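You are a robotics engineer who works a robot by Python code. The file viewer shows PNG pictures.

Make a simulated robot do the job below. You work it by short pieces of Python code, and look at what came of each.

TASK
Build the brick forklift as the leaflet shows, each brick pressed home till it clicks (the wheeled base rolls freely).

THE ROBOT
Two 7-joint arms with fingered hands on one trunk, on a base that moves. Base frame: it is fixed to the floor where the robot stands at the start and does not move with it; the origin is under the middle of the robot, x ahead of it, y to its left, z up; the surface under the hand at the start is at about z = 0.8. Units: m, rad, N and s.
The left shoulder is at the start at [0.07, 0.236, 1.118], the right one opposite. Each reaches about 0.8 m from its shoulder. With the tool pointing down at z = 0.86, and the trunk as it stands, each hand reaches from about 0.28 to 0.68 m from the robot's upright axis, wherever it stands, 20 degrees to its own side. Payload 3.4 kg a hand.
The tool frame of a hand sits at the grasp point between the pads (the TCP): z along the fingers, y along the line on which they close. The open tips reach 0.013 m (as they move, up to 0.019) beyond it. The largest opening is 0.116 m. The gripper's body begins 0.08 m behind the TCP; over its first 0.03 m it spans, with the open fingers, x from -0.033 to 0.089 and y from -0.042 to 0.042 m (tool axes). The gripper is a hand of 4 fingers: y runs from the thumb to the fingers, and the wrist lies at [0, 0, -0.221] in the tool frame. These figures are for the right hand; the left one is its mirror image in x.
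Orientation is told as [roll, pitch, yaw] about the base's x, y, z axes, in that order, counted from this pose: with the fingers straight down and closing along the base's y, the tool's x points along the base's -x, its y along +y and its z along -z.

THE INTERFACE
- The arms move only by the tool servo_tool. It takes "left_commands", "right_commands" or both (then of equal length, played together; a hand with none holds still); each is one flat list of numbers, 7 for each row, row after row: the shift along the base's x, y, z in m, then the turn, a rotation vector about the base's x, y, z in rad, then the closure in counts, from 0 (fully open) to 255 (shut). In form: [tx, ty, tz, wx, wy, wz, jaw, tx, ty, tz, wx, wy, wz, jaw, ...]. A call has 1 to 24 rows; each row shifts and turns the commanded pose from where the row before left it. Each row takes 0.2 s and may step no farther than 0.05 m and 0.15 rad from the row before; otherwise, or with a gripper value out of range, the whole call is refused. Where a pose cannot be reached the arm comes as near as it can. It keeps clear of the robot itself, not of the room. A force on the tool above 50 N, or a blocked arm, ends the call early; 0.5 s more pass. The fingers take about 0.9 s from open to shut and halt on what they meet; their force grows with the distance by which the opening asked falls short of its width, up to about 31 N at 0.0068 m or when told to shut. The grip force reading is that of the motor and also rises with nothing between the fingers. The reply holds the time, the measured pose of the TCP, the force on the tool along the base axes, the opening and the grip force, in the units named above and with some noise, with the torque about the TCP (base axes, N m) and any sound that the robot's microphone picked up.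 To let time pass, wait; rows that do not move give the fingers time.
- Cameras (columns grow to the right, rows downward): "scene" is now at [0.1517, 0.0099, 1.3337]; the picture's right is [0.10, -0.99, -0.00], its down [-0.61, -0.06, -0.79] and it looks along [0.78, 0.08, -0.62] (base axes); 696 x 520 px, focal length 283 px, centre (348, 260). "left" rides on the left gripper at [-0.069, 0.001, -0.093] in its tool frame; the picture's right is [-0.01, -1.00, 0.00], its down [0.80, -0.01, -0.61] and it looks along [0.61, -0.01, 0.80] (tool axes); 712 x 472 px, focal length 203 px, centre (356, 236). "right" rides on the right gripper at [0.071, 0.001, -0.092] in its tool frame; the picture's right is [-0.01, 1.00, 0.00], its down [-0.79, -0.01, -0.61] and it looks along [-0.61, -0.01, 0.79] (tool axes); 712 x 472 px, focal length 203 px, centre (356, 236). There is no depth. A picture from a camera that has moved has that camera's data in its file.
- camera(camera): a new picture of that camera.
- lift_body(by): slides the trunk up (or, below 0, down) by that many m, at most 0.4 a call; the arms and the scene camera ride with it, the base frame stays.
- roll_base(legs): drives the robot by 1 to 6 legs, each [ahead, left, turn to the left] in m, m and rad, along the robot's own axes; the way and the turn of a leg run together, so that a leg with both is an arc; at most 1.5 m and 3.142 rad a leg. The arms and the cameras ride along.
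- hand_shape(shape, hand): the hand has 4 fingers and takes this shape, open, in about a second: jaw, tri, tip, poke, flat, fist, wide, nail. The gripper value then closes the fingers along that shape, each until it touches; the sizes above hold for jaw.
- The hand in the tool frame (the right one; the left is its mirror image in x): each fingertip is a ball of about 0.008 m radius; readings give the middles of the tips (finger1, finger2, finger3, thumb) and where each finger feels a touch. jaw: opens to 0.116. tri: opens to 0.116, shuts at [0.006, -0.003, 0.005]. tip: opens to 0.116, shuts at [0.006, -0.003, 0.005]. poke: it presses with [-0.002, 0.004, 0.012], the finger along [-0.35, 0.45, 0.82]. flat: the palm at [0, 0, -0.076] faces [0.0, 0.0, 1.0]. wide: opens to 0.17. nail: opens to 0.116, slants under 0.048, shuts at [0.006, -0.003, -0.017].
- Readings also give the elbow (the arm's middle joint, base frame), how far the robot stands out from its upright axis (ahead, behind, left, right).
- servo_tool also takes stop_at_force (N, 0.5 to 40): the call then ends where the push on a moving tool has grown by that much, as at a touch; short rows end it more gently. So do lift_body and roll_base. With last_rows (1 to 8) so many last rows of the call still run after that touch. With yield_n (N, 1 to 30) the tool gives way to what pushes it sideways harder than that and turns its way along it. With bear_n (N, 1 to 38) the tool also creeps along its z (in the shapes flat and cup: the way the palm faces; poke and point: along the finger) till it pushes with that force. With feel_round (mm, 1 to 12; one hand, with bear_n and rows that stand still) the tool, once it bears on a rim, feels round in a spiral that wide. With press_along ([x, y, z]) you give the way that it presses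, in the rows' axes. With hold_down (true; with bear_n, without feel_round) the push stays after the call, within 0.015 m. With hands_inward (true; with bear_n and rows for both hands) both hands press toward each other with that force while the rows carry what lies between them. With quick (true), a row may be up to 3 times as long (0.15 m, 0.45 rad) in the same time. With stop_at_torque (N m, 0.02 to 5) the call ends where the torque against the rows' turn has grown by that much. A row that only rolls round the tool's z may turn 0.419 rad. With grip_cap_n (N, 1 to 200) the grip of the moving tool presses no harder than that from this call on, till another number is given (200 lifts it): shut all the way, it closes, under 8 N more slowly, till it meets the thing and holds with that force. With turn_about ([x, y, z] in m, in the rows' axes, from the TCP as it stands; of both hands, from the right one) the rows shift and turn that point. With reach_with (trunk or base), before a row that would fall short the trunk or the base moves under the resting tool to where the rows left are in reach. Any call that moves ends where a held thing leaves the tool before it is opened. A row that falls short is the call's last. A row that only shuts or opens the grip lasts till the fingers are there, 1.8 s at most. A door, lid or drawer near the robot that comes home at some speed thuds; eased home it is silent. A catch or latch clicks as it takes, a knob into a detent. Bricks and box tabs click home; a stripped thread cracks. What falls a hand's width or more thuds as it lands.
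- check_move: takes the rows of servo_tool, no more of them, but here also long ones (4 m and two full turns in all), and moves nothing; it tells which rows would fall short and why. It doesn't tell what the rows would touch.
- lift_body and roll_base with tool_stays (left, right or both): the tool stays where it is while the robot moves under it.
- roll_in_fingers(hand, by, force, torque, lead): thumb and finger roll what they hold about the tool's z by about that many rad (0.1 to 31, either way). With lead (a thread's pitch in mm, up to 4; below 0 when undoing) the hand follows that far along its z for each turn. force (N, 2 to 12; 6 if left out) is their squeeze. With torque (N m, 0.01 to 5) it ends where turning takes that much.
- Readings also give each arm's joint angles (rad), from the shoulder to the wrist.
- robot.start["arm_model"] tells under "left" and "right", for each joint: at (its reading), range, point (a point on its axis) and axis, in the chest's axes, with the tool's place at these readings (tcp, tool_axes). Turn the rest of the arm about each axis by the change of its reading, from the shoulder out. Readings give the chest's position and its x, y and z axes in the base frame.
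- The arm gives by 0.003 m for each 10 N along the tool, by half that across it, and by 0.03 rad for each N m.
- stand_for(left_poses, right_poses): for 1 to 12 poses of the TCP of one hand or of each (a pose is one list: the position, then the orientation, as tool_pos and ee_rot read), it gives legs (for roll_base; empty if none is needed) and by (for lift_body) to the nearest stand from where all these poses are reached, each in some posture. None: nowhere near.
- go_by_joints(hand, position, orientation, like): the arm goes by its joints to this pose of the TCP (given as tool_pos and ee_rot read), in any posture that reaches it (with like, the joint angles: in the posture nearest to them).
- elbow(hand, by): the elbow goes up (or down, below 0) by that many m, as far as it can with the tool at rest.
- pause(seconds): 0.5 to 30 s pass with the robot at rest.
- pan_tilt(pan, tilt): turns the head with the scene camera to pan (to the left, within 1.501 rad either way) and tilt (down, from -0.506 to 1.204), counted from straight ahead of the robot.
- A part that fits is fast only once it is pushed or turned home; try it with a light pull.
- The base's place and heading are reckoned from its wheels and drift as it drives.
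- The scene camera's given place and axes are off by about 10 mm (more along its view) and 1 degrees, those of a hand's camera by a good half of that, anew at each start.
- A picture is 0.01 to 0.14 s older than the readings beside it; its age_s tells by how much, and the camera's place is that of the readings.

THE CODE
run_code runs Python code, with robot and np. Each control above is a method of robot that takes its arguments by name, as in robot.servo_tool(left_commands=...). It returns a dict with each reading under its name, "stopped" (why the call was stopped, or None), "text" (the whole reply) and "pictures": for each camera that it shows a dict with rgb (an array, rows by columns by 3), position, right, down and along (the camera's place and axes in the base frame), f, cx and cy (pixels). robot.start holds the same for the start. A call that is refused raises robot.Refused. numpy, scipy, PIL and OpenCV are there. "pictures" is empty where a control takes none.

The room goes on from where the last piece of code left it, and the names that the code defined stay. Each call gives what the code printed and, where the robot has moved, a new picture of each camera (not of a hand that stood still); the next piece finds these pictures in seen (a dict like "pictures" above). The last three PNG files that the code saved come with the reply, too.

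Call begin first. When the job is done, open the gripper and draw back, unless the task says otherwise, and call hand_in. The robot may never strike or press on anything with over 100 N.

Request:
begin()

```text
The code runs in /workdir/runs/start0.
t: 0.0
left_tool_pos: [0.3903, 0.1295, 0.9983]
left_ee_rot: [0.001, 0.003, -0.002]
left_wrist_force: [-1.0, 0.4, -0.2]
left_moment: [-0.02, -0.03, 0.0]
left_gripper_width: 0.116
left_finger_force: 0.1
left_shape: jaw
left_fingertips: [[-0.0195, 0.0658, 0.0044], [0.0187, 0.0655, 0.0048], [0.0182, -0.0662, 0.0052], [-0.0189, -0.0657, 0.0053]]
left_joint angles: [1.381, 0.681, -1.03, 2.047, -1.511, 2.011, -0.232]
left_elbow: [0.2963, 0.3916, 1.0899]
right_tool_pos: [0.4452, -0.1663, 0.9943]
right_ee_rot: [0.0, 0.001, 0.001]
right_wrist_force: [0.3, -0.5, 0.1]
right_moment: [0.02, -0.04, 0.03]
right_gripper_width: 0.116
right_finger_force: 0.1
right_shape: jaw
right_fingertips: [[0.019, 0.0662, 0.0049], [-0.0196, 0.0658, 0.0048], [-0.0185, -0.0666, 0.0053], [0.0195, -0.0659, 0.0051]]
right_joint angles: [1.37, 0.717, -1.021, 1.864, -1.604, 2.011, 2.669]
right_elbow: [0.2903, -0.3981, 1.0878]
trunk travel left (down, up): [-0.625, 0.315]
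robot x, y, heading: [0.0018, -0.0007, -0.001]
stands out: [0.492, 0.263, 0.461, 0.472]
chest position: [0.0035, -0.0007, 1.1173]
chest axes: [[1.0, 0.0, -0.0029], [0.0, 1.0, 0.0001], [0.0029, -0.0001, 1.0]]
head pan, tilt: [0.103, 0.66]
at 0 s; pictures: scene, right, left
```

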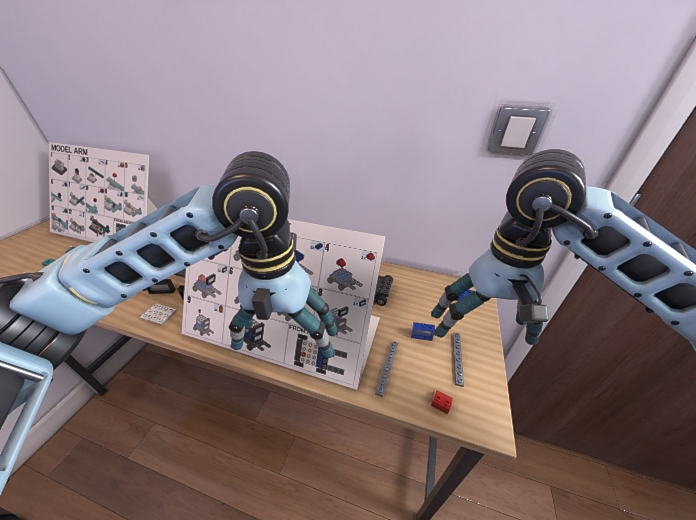

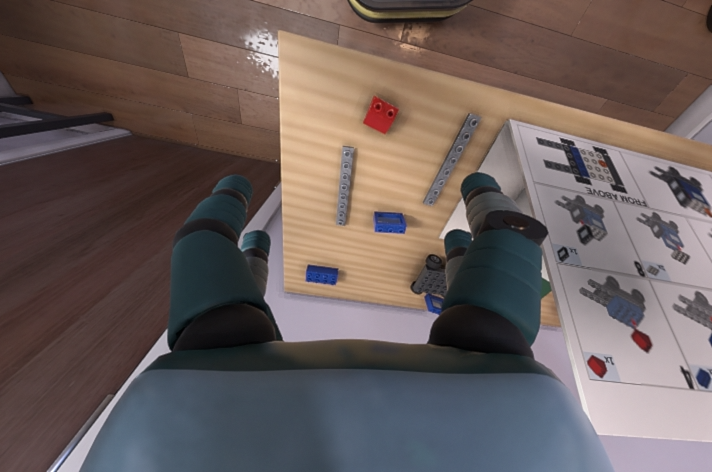

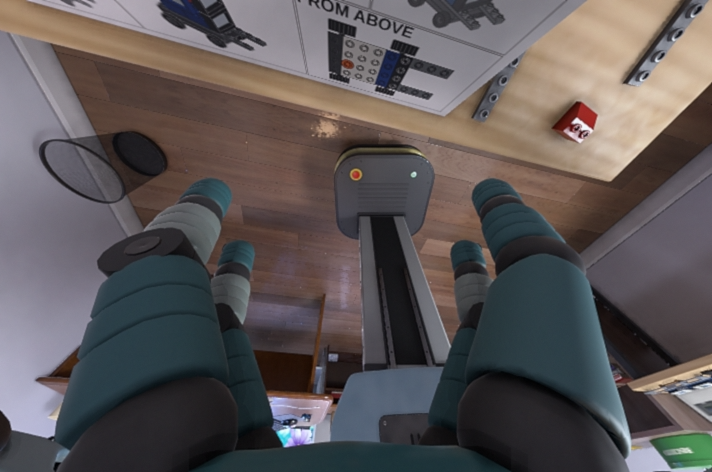

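```python
import numpy as np, time
from PIL import Image
print(robot.start.keys())
for k,v in robot.start.items():
    if k not in ('pictures','text'): print(k, v)
for k,p in robot.start['pictures'].items():
    print(k, {kk:(vv if kk!='rgb' else vv.shape) for kk,vv in p.items()})
im=Image.fromarray(robot.start['pictures']['scene']['rgb'])
im.resize((im.width*2,im.height*2),Image.LANCZOS).save('a.png')
```

```text
dict_keys(['stopped', 'text', 't', 'left_tool_pos', 'left_ee_rot', 'left_wrist_force', 'left_moment', 'left_gripper_width', 'left_finger_force', 'left_shape', 'left_fingertips', 'left_joint angles', 'left_elbow', 'right_tool_pos', 'right_ee_rot', 'right_wrist_force', 'right_moment', 'right_gripper_width', 'right_finger_force', 'right_shape', 'right_fingertips', 'right_joint angles', 'right_elbow', 'trunk travel left (down, up)', 'robot x, y, heading', 'stands out', 'chest position', 'chest axes', 'head pan, tilt', 'pictures', 'arm_model'])
stopped None
t 0.0
left_tool_pos [0.3903, 0.1295, 0.9983]
left_ee_rot [0.001, 0.003, -0.002]
left_wrist_force [-1.0, 0.4, -0.2]
left_moment [-0.02, -0.03, 0.0]
left_gripper_width 0.116
left_finger_force 0.1
left_shape jaw
left_fingertips [[-0.0195, 0.0658, 0.0044], [0.0187, 0.0655, 0.0048], [0.0182, -0.0662, 0.0052], [-0.0189, -0.0657, 0.0053]]
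left_joint angles [1.381, 0.681, -1.03, 2.047, -1.511, 2.011, -0.232]
left_elbow [0.2963, 0.3916, 1.0899]
right_tool_pos [0.4452, -0.1663, 0.9943]
right_ee_rot [0.0, 0.001, 0.001]
right_wrist_force [0.3, -0.5, 0.1]
right_moment [0.02, -0.04, 0.03]
right_gripper_width 0.116
right_finger_force 0.1
right_shape jaw
right_fingertips [[0.019, 0.0662, 0.0049], [-0.0196, 0.0658, 0.0048], [-0.0185, -0.0666, 0.0053], [0.0195, -0.0659, 0.0051]]
right_joint angles [1.37, 0.717, -1.021, 1.864, -1.604, 2.011, 2.669]
right_elbow [0.2903, -0.3981, 1.0878]
trunk travel left (down, up) [-0.625, 0.315]
robot x, y, heading [0.0018, -0.0007, -0.001]
stands out [0.492, 0.263, 0.461, 0.472]
chest position [0.0035, -0.0007, 1.1173]
chest axes [[1.0, 0.0, -0.0029], [0.0, 1.0, 0.0001], [0.0029, -0.0001, 1.0]]
head pan, tilt [0.103, 0.66]
arm_model {'left': {'at': [1.3809, 0.68068, -1.03009, 2.0471, -1.51215, 2.01044, -0.23195], 'range': [[-1.15192, 2.96706], [-0.40143, 2.56563], [-2.56563, 2.56563], [0.03491, 2.51327], [-2.86234, 2.86234], [-2.00713, 2.00713], [-3.00197, 3.00197]], 'point': [[0.0668, 0.1693, 0.0003], [0.0668, 0.2362, 0.0003], [0.1295, 0.2878, -0.0116], [0.2936, 0.3892, -0.0276], [0.3413, 0.311, 0.0154], [0.3838, 0.1292, 0.1035], [0.3841, 0.1292, 0.0485]], 'axis': [[0.0, -1.0, 0.0001], [0.1859, 0.0001, 0.9826], [-0.7636, -0.6293, 0.1445], [0.1589, -0.4001, -0.9026], [-0.206, 0.8806, -0.4267], [0.9732, 0.2299, 0.0045], [-0.0047, 0.0001, 1.0]], 'slides': [False, False, False, False, False, False, False], 'tcp': [0.3848, 0.1292, -0.1179], 'tool_axes': [[-1.0, 0.0, -0.0047], [0.0, 1.0, -0.0001], [0.0047, -0.0001, -1.0]]}, 'right': {'at': [1.37026, 0.71698, -1.02137, 1.86454, -1.60361, 2.01079, 2.66826], 'range': [[-1.15192, 2.96706], [-0.40143, 2.56563], [-2.56563, 2.56563], [0.03491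, 2.51327], [-2.86234, 2.86234], [-2.00713, 2.00713], [-3.00197, 3.00197]], 'point': [[0.0668, -0.1691, 0.0003], [0.0668, -0.236, 0.0003], [0.1274, -0.2899, -0.0118], [0.2876, -0.3973, -0.0287], [0.3532, -0.3317, 0.0121], [0.4378, -0.1655, 0.1004], [0.4381, -0.1655, 0.0454]], 'axis': [[0.0, -1.0, 0.0001], [-0.1965, -0.0001, -0.9805], [0.7391, -0.6572, -0.148], [-0.169, -0.3936, 0.9036], [0.4103, 0.8055, 0.4276], [-0.8901, 0.4557, -0.0044], [0.0047, -0.0004, -1.0]], 'slides': [False, False, False, False, False, False, False], 'tcp': [0.4389, -0.1656, -0.121], 'tool_axes': [[-1.0, -0.0002, -0.0047], [-0.0002, 1.0, -0.0004], [0.0047, -0.0004, -1.0]]}}
scene {'position': array([0.1517, 0.0099, 1.3337]), 'right': array([ 1.020e-01, -9.948e-01, -4.000e-04]), 'down': array([-0.6124, -0.0625, -0.7881]), 'along': array([ 0.784 ,  0.0807, -0.6156]), 'f': 283.0, 'cx': 348.0, 'cy': 260.0, 'age_s': 0.091, 'rgb': (520, 696, 3)}
right {'position': array([ 0.3726, -0.1658,  1.0868]), 'right': array([ 0.0086,  1.    , -0.0014]), 'down': array([ 0.7951, -0.006 ,  0.6064]), 'along': array([ 0.6064, -0.0063, -0.7952]), 'f': 203.4, 'cx': 356.0, 'cy': 236.0, 'age_s': 0.083, 'rgb': (472, 712, 3)}
left {'position': array([0.4588, 0.1294, 1.0918]), 'right': array([ 8.7e-03, -1.0e+00, -8.0e-04]), 'down': array([-0.7947, -0.0074,  0.6069]), 'along': array([-0.6069, -0.0046, -0.7947]), 'f': 203.4, 'cx': 356.0, 'cy': 236.0, 'age_s': 0.087, 'rgb': (472, 712, 3)}
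at 0 s; pictures: a.png
```

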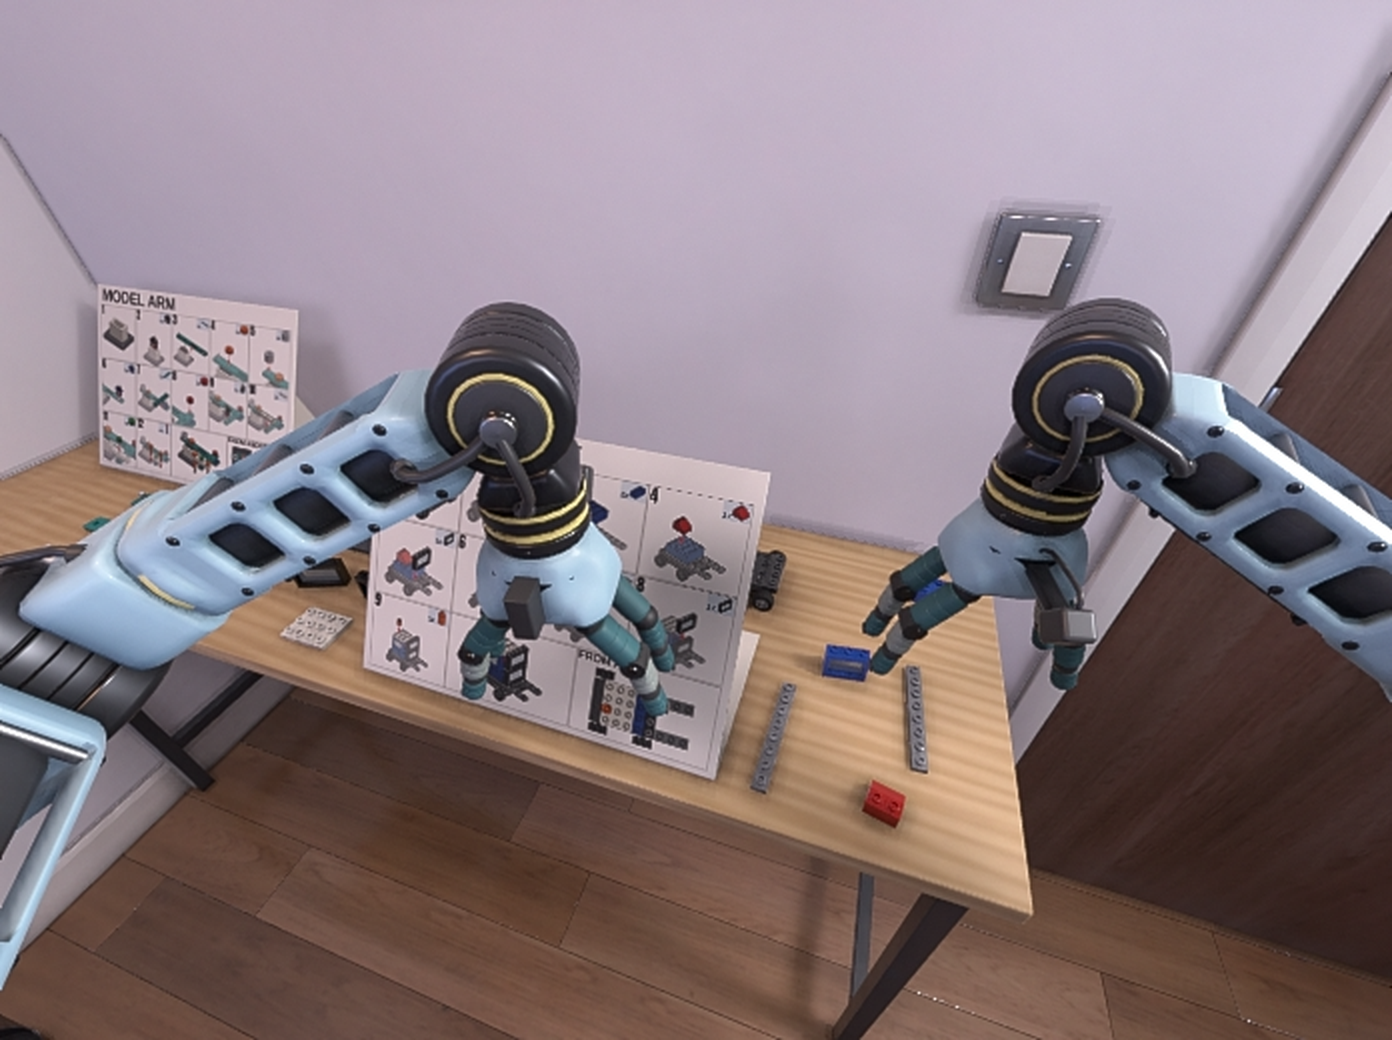

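```python
from scipy.spatial.transform import Rotation as Rot
import cv2, pickle
R0=np.array([[-1,0,0],[0,1,0],[0,0,-1.]])
S={'r':robot.start}
def upd(r):
    S['r']=r; return r
def rpy2R(rpy): return Rot.from_euler('xyz',rpy).as_matrix()@R0
def R2rpy(R): return Rot.from_matrix(R@R0.T).as_euler('xyz')
def pose(h,r=None):
    r=r or S['r']
    return np.array(r[h+'_tool_pos']), rpy2R(r[h+'_ee_rot'])
def ray(p,u,v):
    d=p['along']+p['right']*(u-p['cx'])/p['f']+p['down']*(v-p['cy'])/p['f']
    return p['position'], d/np.linalg.norm(d)
def hit(p,u,v,z):
    o,d=ray(p,u,v); return o+d*(z-o[2])/d[2]
def proj(p,X):
    d=np.asarray(X)-p['position']
    return np.stack([p['cx']+p['f']*(d@p['right'])/(d@p['along']), p['cy']+p['f']*(d@p['down'])/(d@p['along'])],-1)
def crop(p,box,name,s=4,rot=0):
    im=Image.fromarray(p['rgb'] if isinstance(p,dict) else p).crop(box)
    im=im.resize((int(im.width*s),int(im.height*s)),Image.LANCZOS)
    if rot: im=im.rotate(rot,expand=True)
    im.save(name)
p=robot.start['pictures']['scene']
for uv in [(358,388),(182,334),(515,457),(496,280),(385,263),(441,402),(423,331)]:
    print(uv,hit(p,*uv,0.8))
JAW={'left':0,'right':0}
def brief(r,hs=('left','right')):
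    print('t',r['t'],'stopped',r['stopped'])
    for h in hs:
        print(h,r[h+'_tool_pos'],r[h+'_ee_rot'],'F',r[h+'_wrist_force'],'M',r[h+'_moment'],'w',r[h+'_gripper_width'],'gf',r[h+'_finger_force'])
r=upd(robot.servo_tool(left_commands=[0,0,0.04,0,0,0,0]*2+[-0.005,0.04,0,0,0,0,0]*7, right_commands=[0,0,0.04,0,0,0,0]*2+[-0.015,-0.035,0,0,0,0,0]*7))
print(r['text'])
```

```text
(358, 388) [0.43204695 0.01938705 0.8       ]
(182, 334) [0.5181614  0.43083504 0.8       ]
(515, 457) [ 0.3432324  -0.24211069  0.8       ]
(496, 280) [ 0.78280707 -0.34295575  0.8       ]
(385, 263) [ 0.82809231 -0.03288512  0.8       ]
(441, 402) [ 0.42100456 -0.13660396  0.8       ]
(423, 331) [ 0.58302252 -0.12041698  0.8       ]
t: 3.3
left_tool_pos: [0.3549, 0.4082, 1.0779]
left_ee_rot: [0.001, 0.003, -0.002]
left_wrist_force: [0.1, -0.6, 0.2]
left_moment: [-0.02, -0.01, -0.01]
left_gripper_width: 0.116
left_finger_force: 0.0
left_shape: jaw
left_fingertips: [[-0.0195, 0.0658, 0.0044], [0.0187, 0.0655, 0.0048], [0.0182, -0.0662, 0.0052], [-0.0189, -0.0657, 0.0053]]
left_joint angles: [2.958, 1.463, -2.436, 1.922, -1.269, 2.014, -1.103]
left_elbow: [0.1029, 0.5035, 1.1645]
right_tool_pos: [0.3485, -0.3921, 1.0742]
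right_ee_rot: [0.0, 0.001, 0.001]
right_wrist_force: [0.2, 0.5, -0.2]
right_moment: [0.01, -0.02, -0.02]
right_gripper_width: 0.116
right_finger_force: 0.0
right_shape: jaw
right_fingertips: [[0.019, 0.0662, 0.0049], [-0.0196, 0.0658, 0.0048], [-0.0185, -0.0666, 0.0053], [0.0195, -0.0659, 0.0051]]
right_joint angles: [2.944, 1.48, -2.41, 1.99, -1.248, 2.011, 2.105]
right_elbow: [0.0967, -0.5068, 1.1569]
right hand out of reach, approached as far as the arm can: row 9 (row 9: joint 1, 6 at its end (1 is at the shoulder); short by 0.02 m and 0.0 rad)
left joints allow a turn about the tool's z of: [1.745, -4.014]
right joints allow a turn about the tool's z of: [0.873, -5.061]
trunk travel left (down, up): [-0.625, 0.315]
robot x, y, heading: [0.0018, -0.0007, -0.001]
stands out: [0.451, 0.263, 0.57, 0.571]
chest position: [0.0023, -0.0005, 1.1187]
chest axes: [[1.0, 0.0, -0.0016], [0.0, 1.0, 0.0], [0.0016, 0.0, 1.0]]
head pan, tilt: [0.103, 0.66]
at 3 s; pictures: scene, right, left
```

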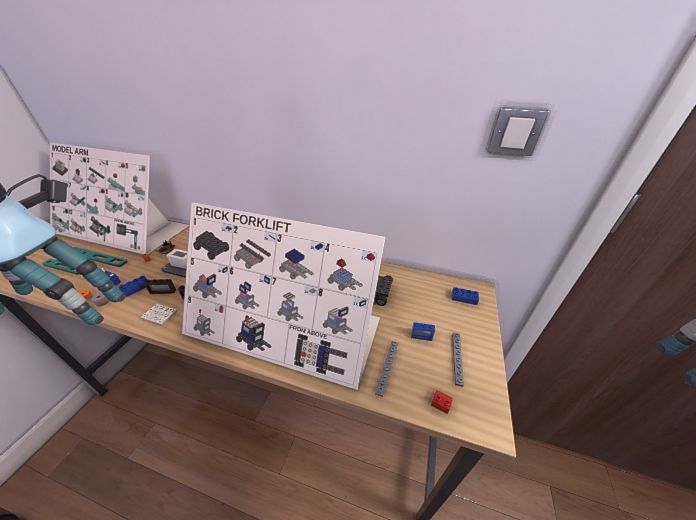

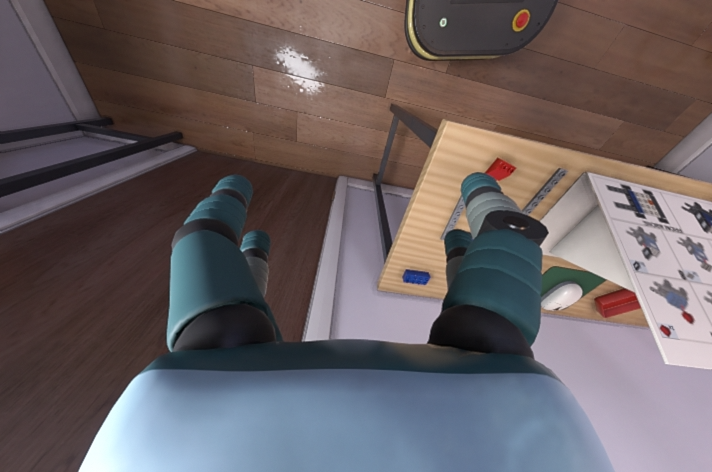

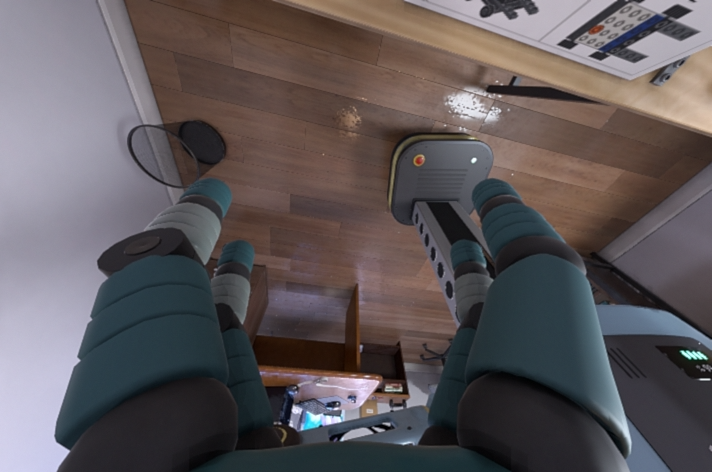

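```python
p=seen['scene']
crop(p,(170,190,400,400),'a.png',6)
crop(p,(0,200,200,350),'b.png',6)
crop(p,(350,250,530,430),'c.png',6)
```

```text
at 3 s; pictures: a.png, b.png, c.png
```

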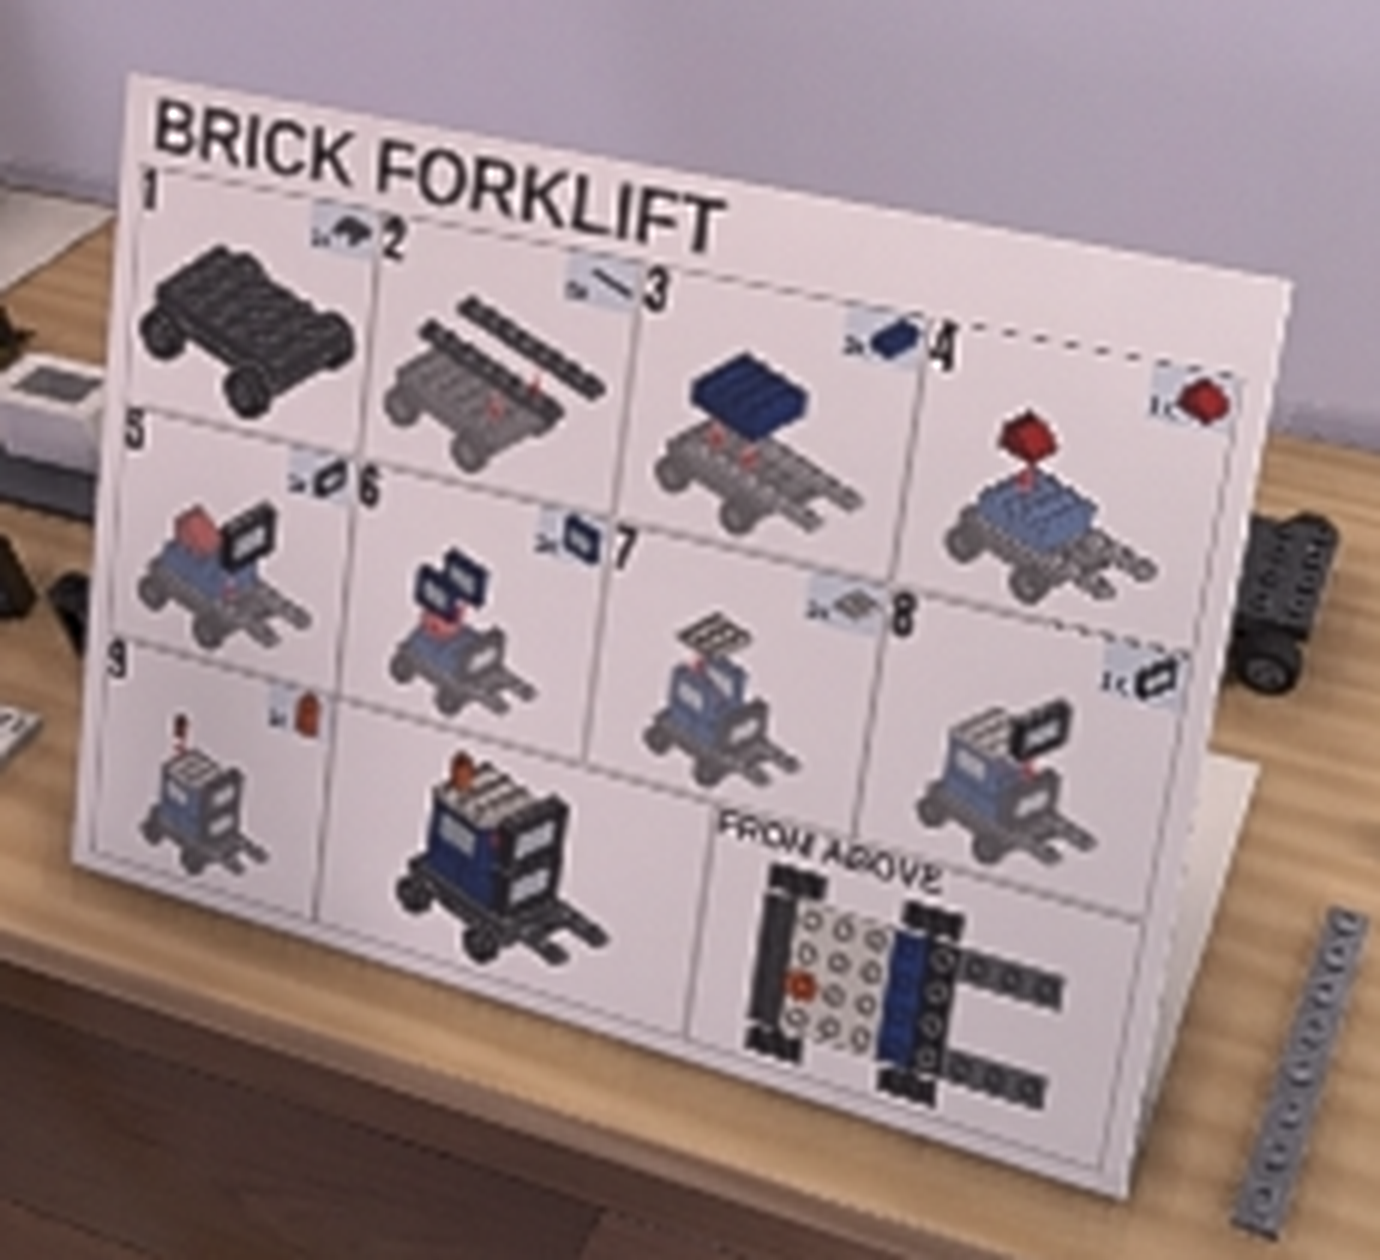

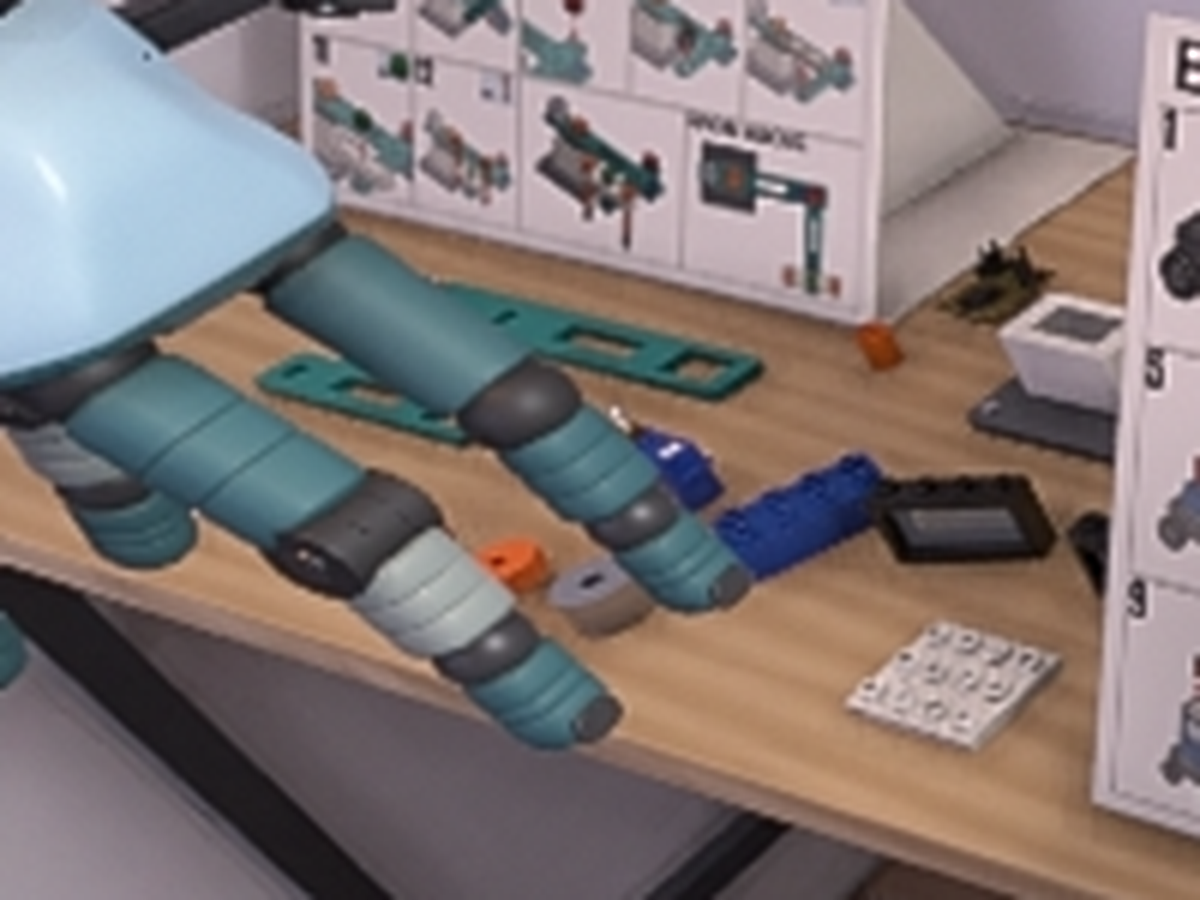

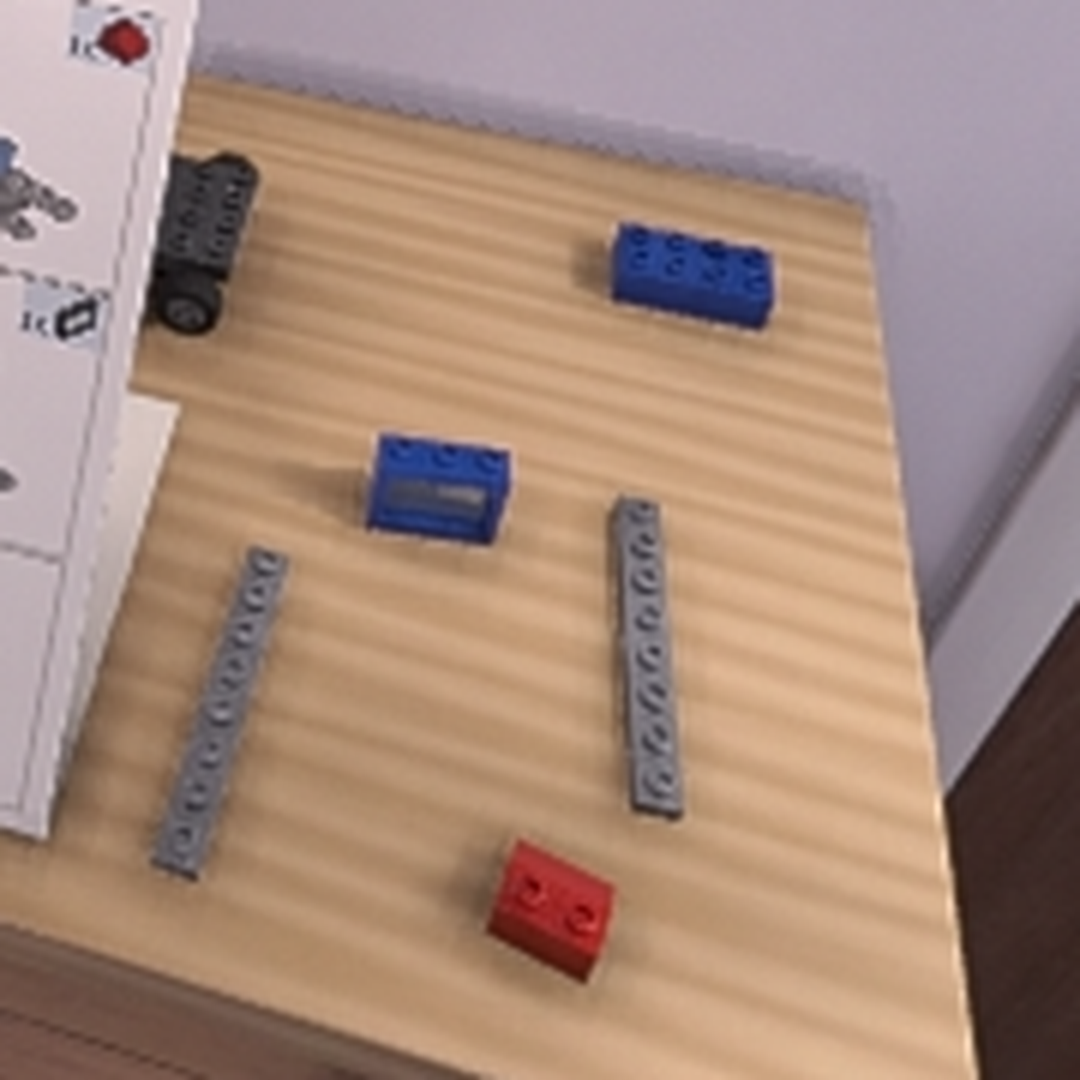

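```python
r=upd(robot.lift_body(by=0.3)); print(r['text'])
r=upd(robot.pan_tilt(pan=0.3,tilt=0.85)); 
p=robot.camera(camera='scene')['pictures']['scene']; ov1=p
crop(p,(100,100,600,400),'a.png',3)
```

```text
t: 7.6
left_tool_pos: [0.3561, 0.4088, 1.3765]
left_ee_rot: [0.001, 0.003, -0.002]
left_wrist_force: [-0.1, -0.9, 0.6]
left_moment: [0.02, -0.04, 0.03]
left_gripper_width: 0.116
left_finger_force: 0.0
left_shape: jaw
left_fingertips: [[-0.0195, 0.0658, 0.0044], [0.0187, 0.0655, 0.0048], [0.0182, -0.0662, 0.0052], [-0.0189, -0.0657, 0.0053]]
left_joint angles: [2.939, 1.463, -2.417, 1.922, -1.267, 2.016, -1.101]
left_elbow: [0.1007, 0.5063, 1.4611]
right_tool_pos: [0.3477, -0.392, 1.3729]
right_ee_rot: [0.0, 0.001, 0.001]
right_wrist_force: [0.8, 0.9, 0.5]
right_moment: [-0.01, 0.01, -0.02]
right_gripper_width: 0.116
right_finger_force: 0.0
right_shape: jaw
right_fingertips: [[0.019, 0.0662, 0.0049], [-0.0196, 0.0658, 0.0048], [-0.0185, -0.0666, 0.0053], [0.0195, -0.0659, 0.0051]]
right_joint angles: [2.929, 1.48, -2.391, 1.99, -1.246, 2.016, 2.107]
right_elbow: [0.0968, -0.5072, 1.4559]
trunk travel left (down, up): [-0.925, 0.015]
robot x, y, heading: [0.0018, -0.0007, -0.001]
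stands out: [0.452, 0.263, 0.57, 0.571]
chest position: [0.0023, -0.0012, 1.4175]
chest axes: [[1.0, 0.0, -0.0016], [0.0, 1.0, 0.0], [0.0016, 0.0, 1.0]]
head pan, tilt: [0.103, 0.66]
at 9 s; pictures: scene, right, left, a.png
```

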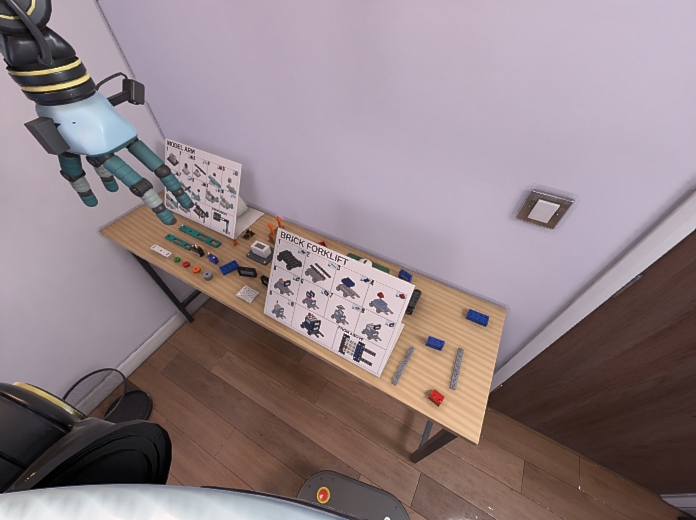

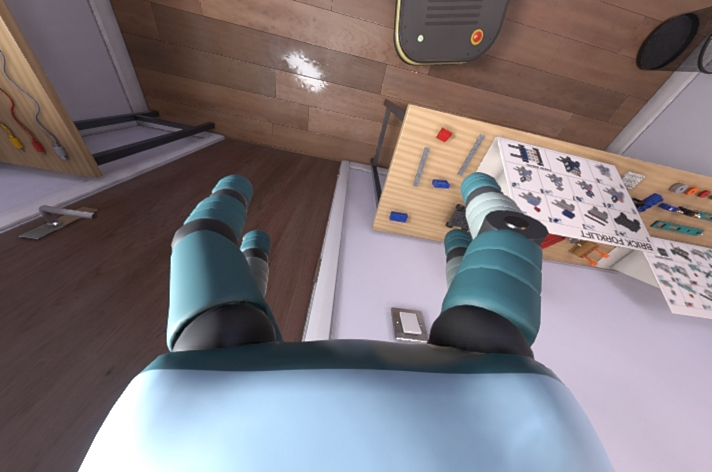

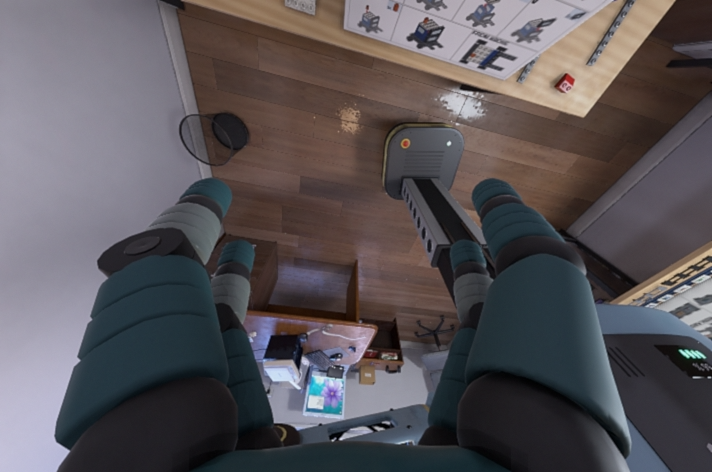

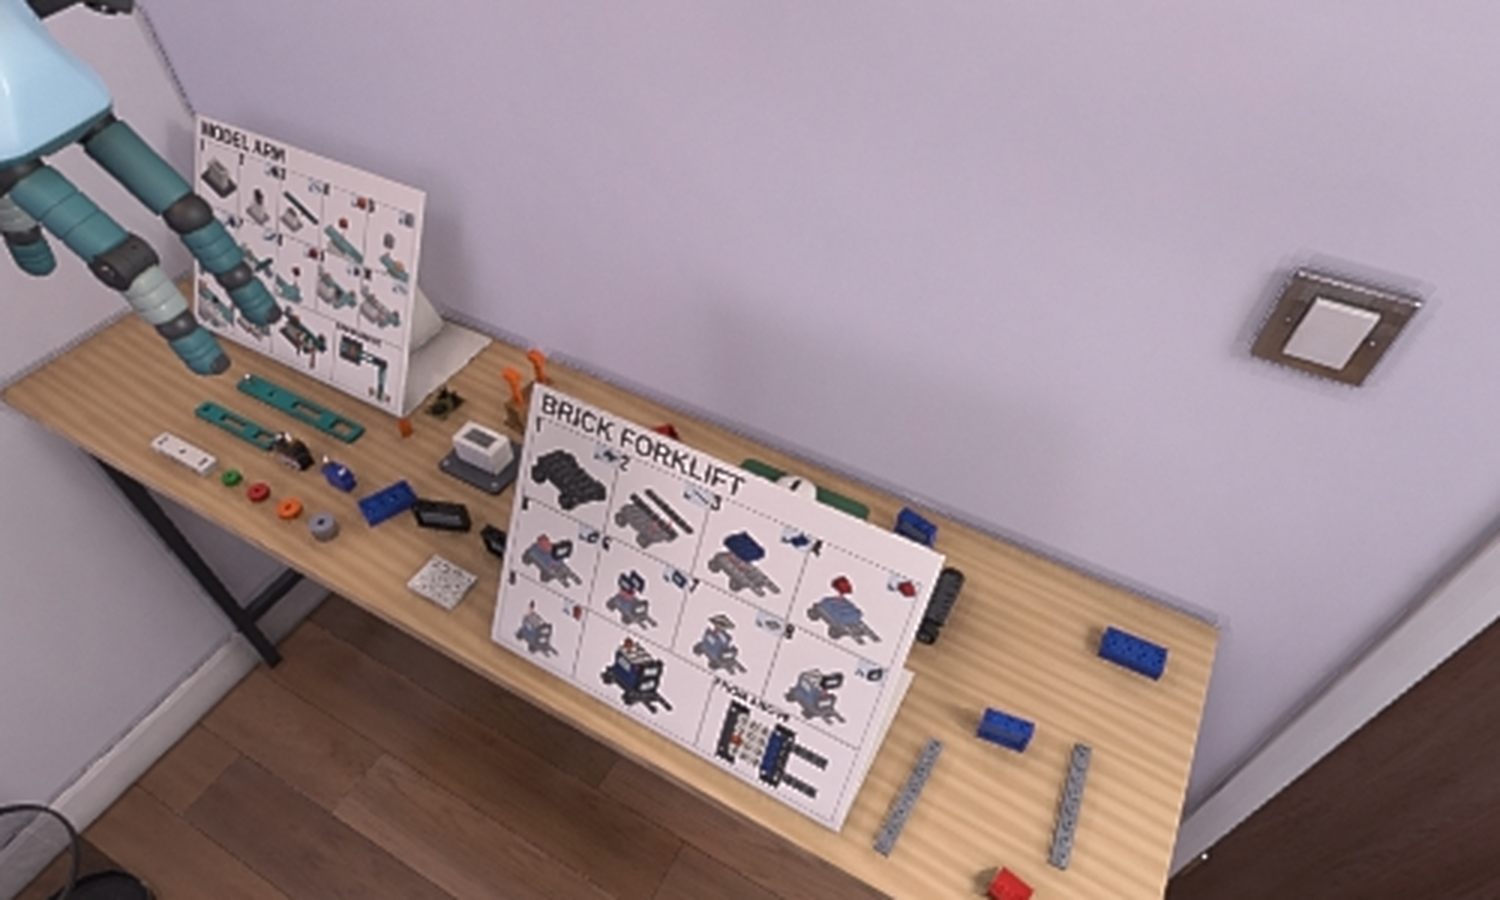

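```python
def tri(obs):
    A=np.zeros((3,3));b=np.zeros(3)
    for p,(u,v) in obs:
        o,d=ray(p,u,v);M=np.eye(3)-np.outer(d,d);A+=M;b+=M@o
    X=np.linalg.solve(A,b)
    return X,[np.round(proj(p,X)-np.array(uv),1) for p,uv in obs]
p0=robot.start['pictures']['scene']
f=lambda x,y:(100+x/3,100+y/3)
g=lambda x,y:(170+x/6,190+y/6)
for n,a,b in [('TL',g(131,73),f(535,383)),('TR',g(1292,282),f(945,557)),('BR',g(1130,1197),f(839,829)),('BL',g(73,862),f(492,638)),('backR',g(1260,765),f(914,674)),('tab far R',(350+868/6,250+205/6),f(1218,625)),('tab near R',(515,457),(478,443))]:
    print(n,tri([(p0,a),(ov1,b)]))
for n,uv in [('tab near L',f(0,396)),('white',f(443,580)),('blk1',f(442,522)),('blk2',f(495,548)),('blue',f(388,505)),('orange',f(405,430)),('bluewin2',f(916,535)),('blueR',f(1132,655)),('bluewin',f(1005,735)),('red',f(1010,885))]:
    print(n,hit(ov1,*uv,0.8))
```

```text
TL (array([0.66409621, 0.39832174, 1.05996815]), [array([-1. ,  0.3]), array([ 0.7, -0.2])])
TR (array([ 0.57087322, -0.01103728,  1.06074497]), [array([-0.9, -0. ]), array([0.6, 0.2])])
BR (array([0.4347212 , 0.02101338, 0.788614  ]), [array([-1.2,  0. ]), array([0.8, 0.1])])
BL (array([0.52215214, 0.43589624, 0.79441039]), [array([-0.4,  0.2]), array([ 0.2, -0.1])])
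backR (array([ 0.6076093 , -0.01842058,  0.80664302]), [array([-0.8, -0.1]), array([0.6, 0.2])])
tab far R (array([ 0.77481555, -0.33577372,  0.79263165]), [array([-1.3, -0.5]), array([1. , 0.6])])
tab near R (array([ 0.34618696, -0.24467604,  0.79358873]), [array([-0.5, -0.5]), array([0.2, 0.4])])
tab near L [0.66435967 1.27886196 0.8       ]
white [0.57110771 0.52489151 0.8       ]
blk1 [0.646754   0.57043392 0.8       ]
blk2 [0.63024379 0.48938665 0.8       ]
blue [0.65093172 0.64877503 0.8       ]
orange [0.7723474  0.70013527 0.8       ]
bluewin2 [0.79744515 0.01210009 0.8       ]
blueR [ 0.70345889 -0.23847549  0.8       ]
bluewin [ 0.57051361 -0.11629684  0.8       ]
red [ 0.42738501 -0.13487469  0.8       ]
at 9 s; pictures: none, as the robot has not moved
```

```python
def rows_to(p0,Ra,p1,Rb,jaw,step=0.04,rstep=0.12,nmin=1):
    dp=np.asarray(p1)-p0; w=Rot.from_matrix(Rb@Ra.T).as_rotvec()
    n=int(max(nmin,np.ceil(np.linalg.norm(dp)/step),np.ceil(np.linalg.norm(w)/rstep)))
    return [list(dp/n)+list(w/n)+[jaw] for _ in range(n)]
def flags(r):
    out=[]
    for l in r['text'].split('\n'):
        k=l.split(':')[0]
        if k in r or l.startswith('at ') or 'joints allow' in l or k=='t': continue
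        out.append(l)
    return out
def run(h,rows,**kw):
    r=None
    for i in range(0,len(rows),24):
        r=upd(getattr(robot,'servo_tool')(**{h+'_commands':[float(x) for row in rows[i:i+24] for x in row]},**kw))
        fl=flags(r)
        if fl or r['stopped']: print('  !',r['stopped'],fl)
        if r['stopped']: break
    return r
def move(h,p=None,R=None,step=0.04,rstep=0.12,nmin=1,**kw):
    p0,Ra=pose(h)
    if p is None:p=p0
    if R is None:R=Ra
    return run(h,rows_to(p0,Ra,p,R,JAW[h],step,rstep,nmin),**kw)
def check(h,wps):
    p0,Ra=pose(h);rows=[]
    for p,R in wps:
        rows+=rows_to(p0,Ra,p,R,JAW[h],0.1,0.3);p0,Ra=np.asarray(p),R
    r=robot.check_move(**{h+'_commands':[float(x) for row in rows for x in row]});print(r['text']);return r
def snap(c):
    r=robot.camera(camera=c)
    if 'left_tool_pos' in r: upd(r)
    return r['pictures'][c]
r=upd(robot.roll_base(legs=[[-0.1,0.05,-0.206]])); print(r['robot x, y, heading'],flags(r))
r=upd(robot.lift_body(by=-0.17)); brief(r)
BL=np.array([0.522,0.436,0.795]);BR=np.array([0.435,0.021,0.795]);TL=np.array([0.664,0.398,1.06])
lx=(BR-BL)/np.linalg.norm(BR-BL); ly=TL-BL; ly-=lx*(ly@lx); ly/=np.linalg.norm(ly); ln=np.cross(lx,ly);print(lx,ly,ln)
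Rl=np.stack([-ly,-lx,-ln],1);print(np.linalg.det(Rl))
LP=lambda a,b,d:BL+lx*a+ly*b+ln*d
check('left',[(LP(0.06,0.16,0.12),Rl),(LP(0.06,0.16,0.06),Rl),(LP(0.36,0.16,0.06),Rl),(LP(0.36,0.03,0.06),Rl),(LP(0.06,0.03,0.06),Rl)])
```

```text
[-0.0898, 0.0599, -0.21] []
t 13.4 stopped None
left [0.3378, 0.3873, 1.2076] [-0.001, 0.0, -0.208] F [-0.2, 0.5, -0.4] M [-0.02, -0.01, -0.02] w 0.116 gf 0.0
right [0.1648, -0.3957, 1.2047] [-0.001, 0.001, -0.209] F [1.2, 0.6, -0.1] M [0.0, -0.04, 0.02] w 0.116 gf 0.0
[-0.20517841 -0.97872459  0.        ] [ 0.47420782 -0.09941224  0.87478235] [-0.85617099  0.17948645  0.4845161 ]
1.0000000000000002
left hand would fall short: row 5, 6, 7, 8, 9, 10, 11, 12, 13 (row 5: joint 3, 5 at its end (1 is at the shoulder); short by 0.046 m and 0.0 rad; another posture of the arm reaches the last pose; with reach_with the robot looks for a place from which the rows are in reach)
left fingertips at the last pose, as now bent (base frame): [[0.499, 0.446, 0.865], [0.481, 0.45, 0.832], [0.454, 0.321, 0.832], [0.472, 0.317, 0.865]]
at 13 s; pictures: scene, right, left
```

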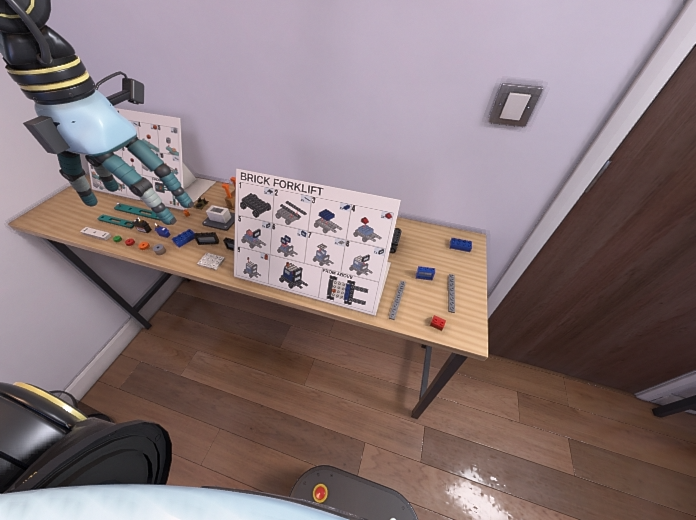

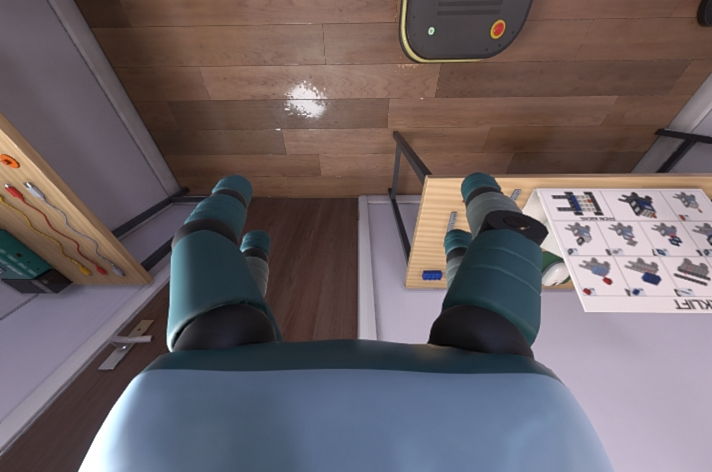

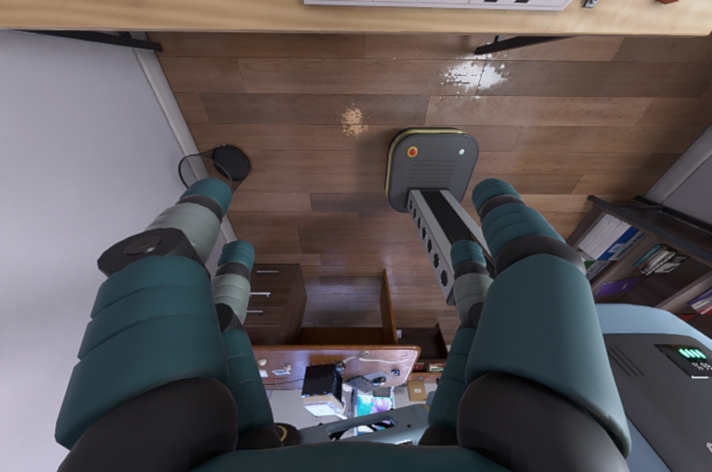

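```python
from scipy.optimize import least_squares
AM=robot.start['arm_model']
def fk_chest(h,q):
    m=AM[h];R=np.eye(3);t=np.zeros(3);pts=[]
    for i in range(7):
        a=np.array(m['axis'][i]);a=a/np.linalg.norm(a);c=np.array(m['point'][i])
        pts.append(R@c+t)
        Ri=Rot.from_rotvec(a*(q[i]-m['at'][i])).as_matrix()
        t=t+R@(c-Ri@c);R=R@Ri
    return R@np.array(m['tcp'])+t, R@np.array(m['tool_axes']).T, np.array(pts)
def chest(r=None):
    r=r or S['r']; return np.array(r['chest position']),np.array(r['chest axes']).T
def fk(h,q,ch=None):
    c,C=ch or chest();p,R,pts=fk_chest(h,q);return c+C@p,C@R,c+pts@C.T
for h in ('left','right'):
    p,R,pts=fk(h,S['r'][h+'_joint angles']);print(p,pose(h)[0],Rot.from_matrix(R@pose(h)[1].T).as_rotvec(),pts[3],S['r'][h+'_elbow'])
def ik(h,p,R,q0,ch=None,wc=0.003):
    rg=np.array(AM[h]['range']);mid=rg.mean(1);hw=(rg[:,1]-rg[:,0])/2
    def f(q):
        pp,RR,_=fk(h,q,ch)
        return np.r_[(pp-p),0.3*Rot.from_matrix(RR@R.T).as_rotvec(),wc*((q-mid)/hw)**3]
    s=least_squares(f,np.clip(q0,rg[:,0]+1e-3,rg[:,1]-1e-3),bounds=(rg[:,0],rg[:,1]),max_nfev=60)
    q=s.x;return q,np.linalg.norm(s.fun[:6]),np.min(np.minimum(q-rg[:,0],rg[:,1]-q))
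def iks(h,p,R,ch=None,n=12,show=True):
    rg=np.array(AM[h]['range']);rs=np.random.RandomState(0);out=[]
    for i in range(n):
        q,e,m=ik(h,p,R,rs.uniform(rg[:,0],rg[:,1]),ch)
        if e<2e-3 and not any(np.abs(q-o[0]).max()<0.2 for o in out): out.append((q,e,m))
    out.sort(key=lambda o:-o[2])
    if show:
        for q,e,m in out: print(np.round(q,2),'margin %.2f'%m,'elbow',np.round(fk(h,q,ch)[2][3],3))
    return out
np.set_printoptions(precision=4,suppress=True,linewidth=160)
t0=time.time()
for a,b in [(0.06,0.16),(0.36,0.03)]:
    print(a,b);iks('left',LP(a,b,0.06),Rl)
print(time.time()-t0)
```

```text
[0.3345941  0.38724036 1.20941001] [0.3378 0.3873 1.2076] [ 0.00277352 -0.00041575 -0.00135139] [0.1070876  0.5348498  1.29208942] [0.1095, 0.5322, 1.2933]
[ 0.16153394 -0.3947402   1.20568223] [ 0.1648 -0.3957  1.2047] [ 0.0020888  -0.00156628  0.00112312] [-0.10296392 -0.45562974  1.28779344] [-0.0976, -0.4563, 1.2882]
0.06 0.16
[-0.12  0.46  0.36  1.86  0.71 -0.82  1.33] margin 0.66 elbow [0.047 0.406 1.007]
[-0.2   0.67  0.25  1.86  0.73 -0.69  1.55] margin 0.66 elbow [0.044 0.452 1.037]
[-0.2   0.68  0.25  1.86 -2.42  0.68 -1.58] margin 0.45 elbow [0.045 0.454 1.039]
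[-0.8   2.02 -0.03  1.86 -0.64 -0.51 -2.09] margin 0.35 elbow [0.175 0.497 1.31 ]
[ 1.78 -0.14  2.36  1.86 -0.42 -1.26 -0.73] margin 0.21 elbow [0.284 0.203 1.285]
[ 1.11  1.52 -1.66  1.86 -0.14 -0.34 -3.  ] margin 0.00 elbow [0.114 0.535 1.227]
0.36 0.03
[-0.3   0.09 -0.38  1.9  -0.61 -0.64  2.25] margin 0.49 elbow [-0.03   0.301  0.979]
[-0.1   0.42 -0.67  1.9  -0.63 -0.85  2.67] margin 0.34 elbow [0.037 0.372 0.991]
[ 1.06  0.68 -2.03  1.91 -0.3  -1.3  -2.69] margin 0.31 elbow [0.242 0.385 1.125]
1.628793716430664
at 13 s; pictures: none, as the robot has not moved
```

```python
def goj(h,p,R,like):
    r=upd(robot.go_by_joints(hand=h,position=[float(x) for x in p],orientation=[float(x) for x in R2rpy(R)],like=[float(x) for x in like]))
    print('goj',r['stopped'],flags(r),r[h+'_joint angles']);return r
P=LP(0.08,0.2,0.27)
q,e,m=ik('left',P,Rl,[-0.12,0.46,0.36,1.86,0.71,-0.82,1.33]);print(P,q,e,m)
goj('left',P,Rl,q)
check('left',[(LP(0.06,0.16,0.06),Rl),(LP(0.36,0.16,0.06),Rl),(LP(0.36,0.03,0.06),Rl),(LP(0.06,0.03,0.06),Rl)])
move('left',LP(0.12,0.16,0.13),Rl);brief(S['r'])
```

```text
[0.3693 0.3863 1.1008] [-0.4505  0.3363  0.9431  2.5133  1.0471 -1.2804  1.3743] 0.011518023079921374 4.440892098500626e-16
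Traceback (most recent call last):
  File "code8", line 7, in <module>
    goj('left',P,Rl,q)
    ~~~^^^^^^^^^^^^^^^
  File "code8", line 3, in goj
    r=upd(robot.go_by_joints(hand=h,position=[float(x) for x in p],orientation=[float(x) for x in R2rpy(R)],like=[float(x) for x in like]))
          ~~~~~~~~~~~~~~~~~~^^^^^^^^^^^^^^^^^^^^^^^^^^^^^^^^^^^^^^^^^^^^^^^^^^^^^^^^^^^^^^^^^^^^^^^^^^^^^^^^^^^^^^^^^^^^^^^^^^^^^^^^^^^^^^
Refused: it found no way there; nothing moved
at 13 s; pictures: scene
```

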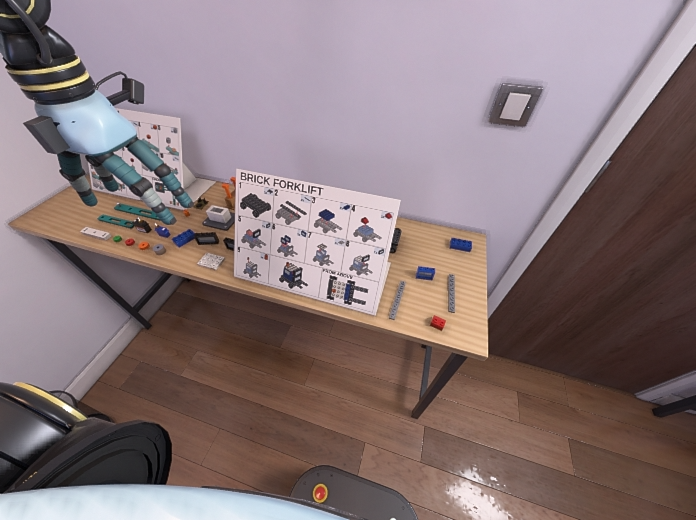

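```python
r=upd(robot.roll_base(legs=[[-0.15,0,0]])); print(r['robot x, y, heading'],flags(r))
P=LP(0.08,0.2,0.27)
q,e,m=ik('left',P,Rl,[-0.12,0.46,0.36,1.86,0.71,-0.82,1.33]);print(P,q,e,m)
goj('left',P,Rl,q)
check('left',[(LP(0.06,0.16,0.06),Rl),(LP(0.36,0.16,0.06),Rl),(LP(0.36,0.03,0.06),Rl),(LP(0.06,0.03,0.06),Rl)])
move('left',LP(0.12,0.16,0.13),Rl);brief(S['r'])
```

```text
[-0.2475, 0.0895, -0.214] []
[0.3693 0.3863 1.1008] [-0.0346  0.7045  0.3966  2.1185  0.7409 -1.1336  1.6717] 1.7919913386001174e-05 0.394755862640197
goj None [] [-0.281, 1.115, 0.469, 2.136, 0.885, -0.918, 1.983]
every row is in reach
left fingertips at the last pose, as now bent (base frame): [[0.5, 0.447, 0.864], [0.482, 0.451, 0.831], [0.455, 0.322, 0.831], [0.473, 0.318, 0.864]]
t 23.2 stopped None
left [0.4624, 0.3256, 0.9985] [-0.001, -1.066, -0.208] F [0.1, -0.4, 0.6] M [0.01, 0.01, 0.03] w 0.116 gf 0.0
right [0.009, -0.3642, 1.2034] [0.002, 0.002, -0.213] F [-0.6, -0.7, -0.3] M [-0.01, 0.01, 0.0] w 0.116 gf 0.1
at 23 s; pictures: scene, right, left
```

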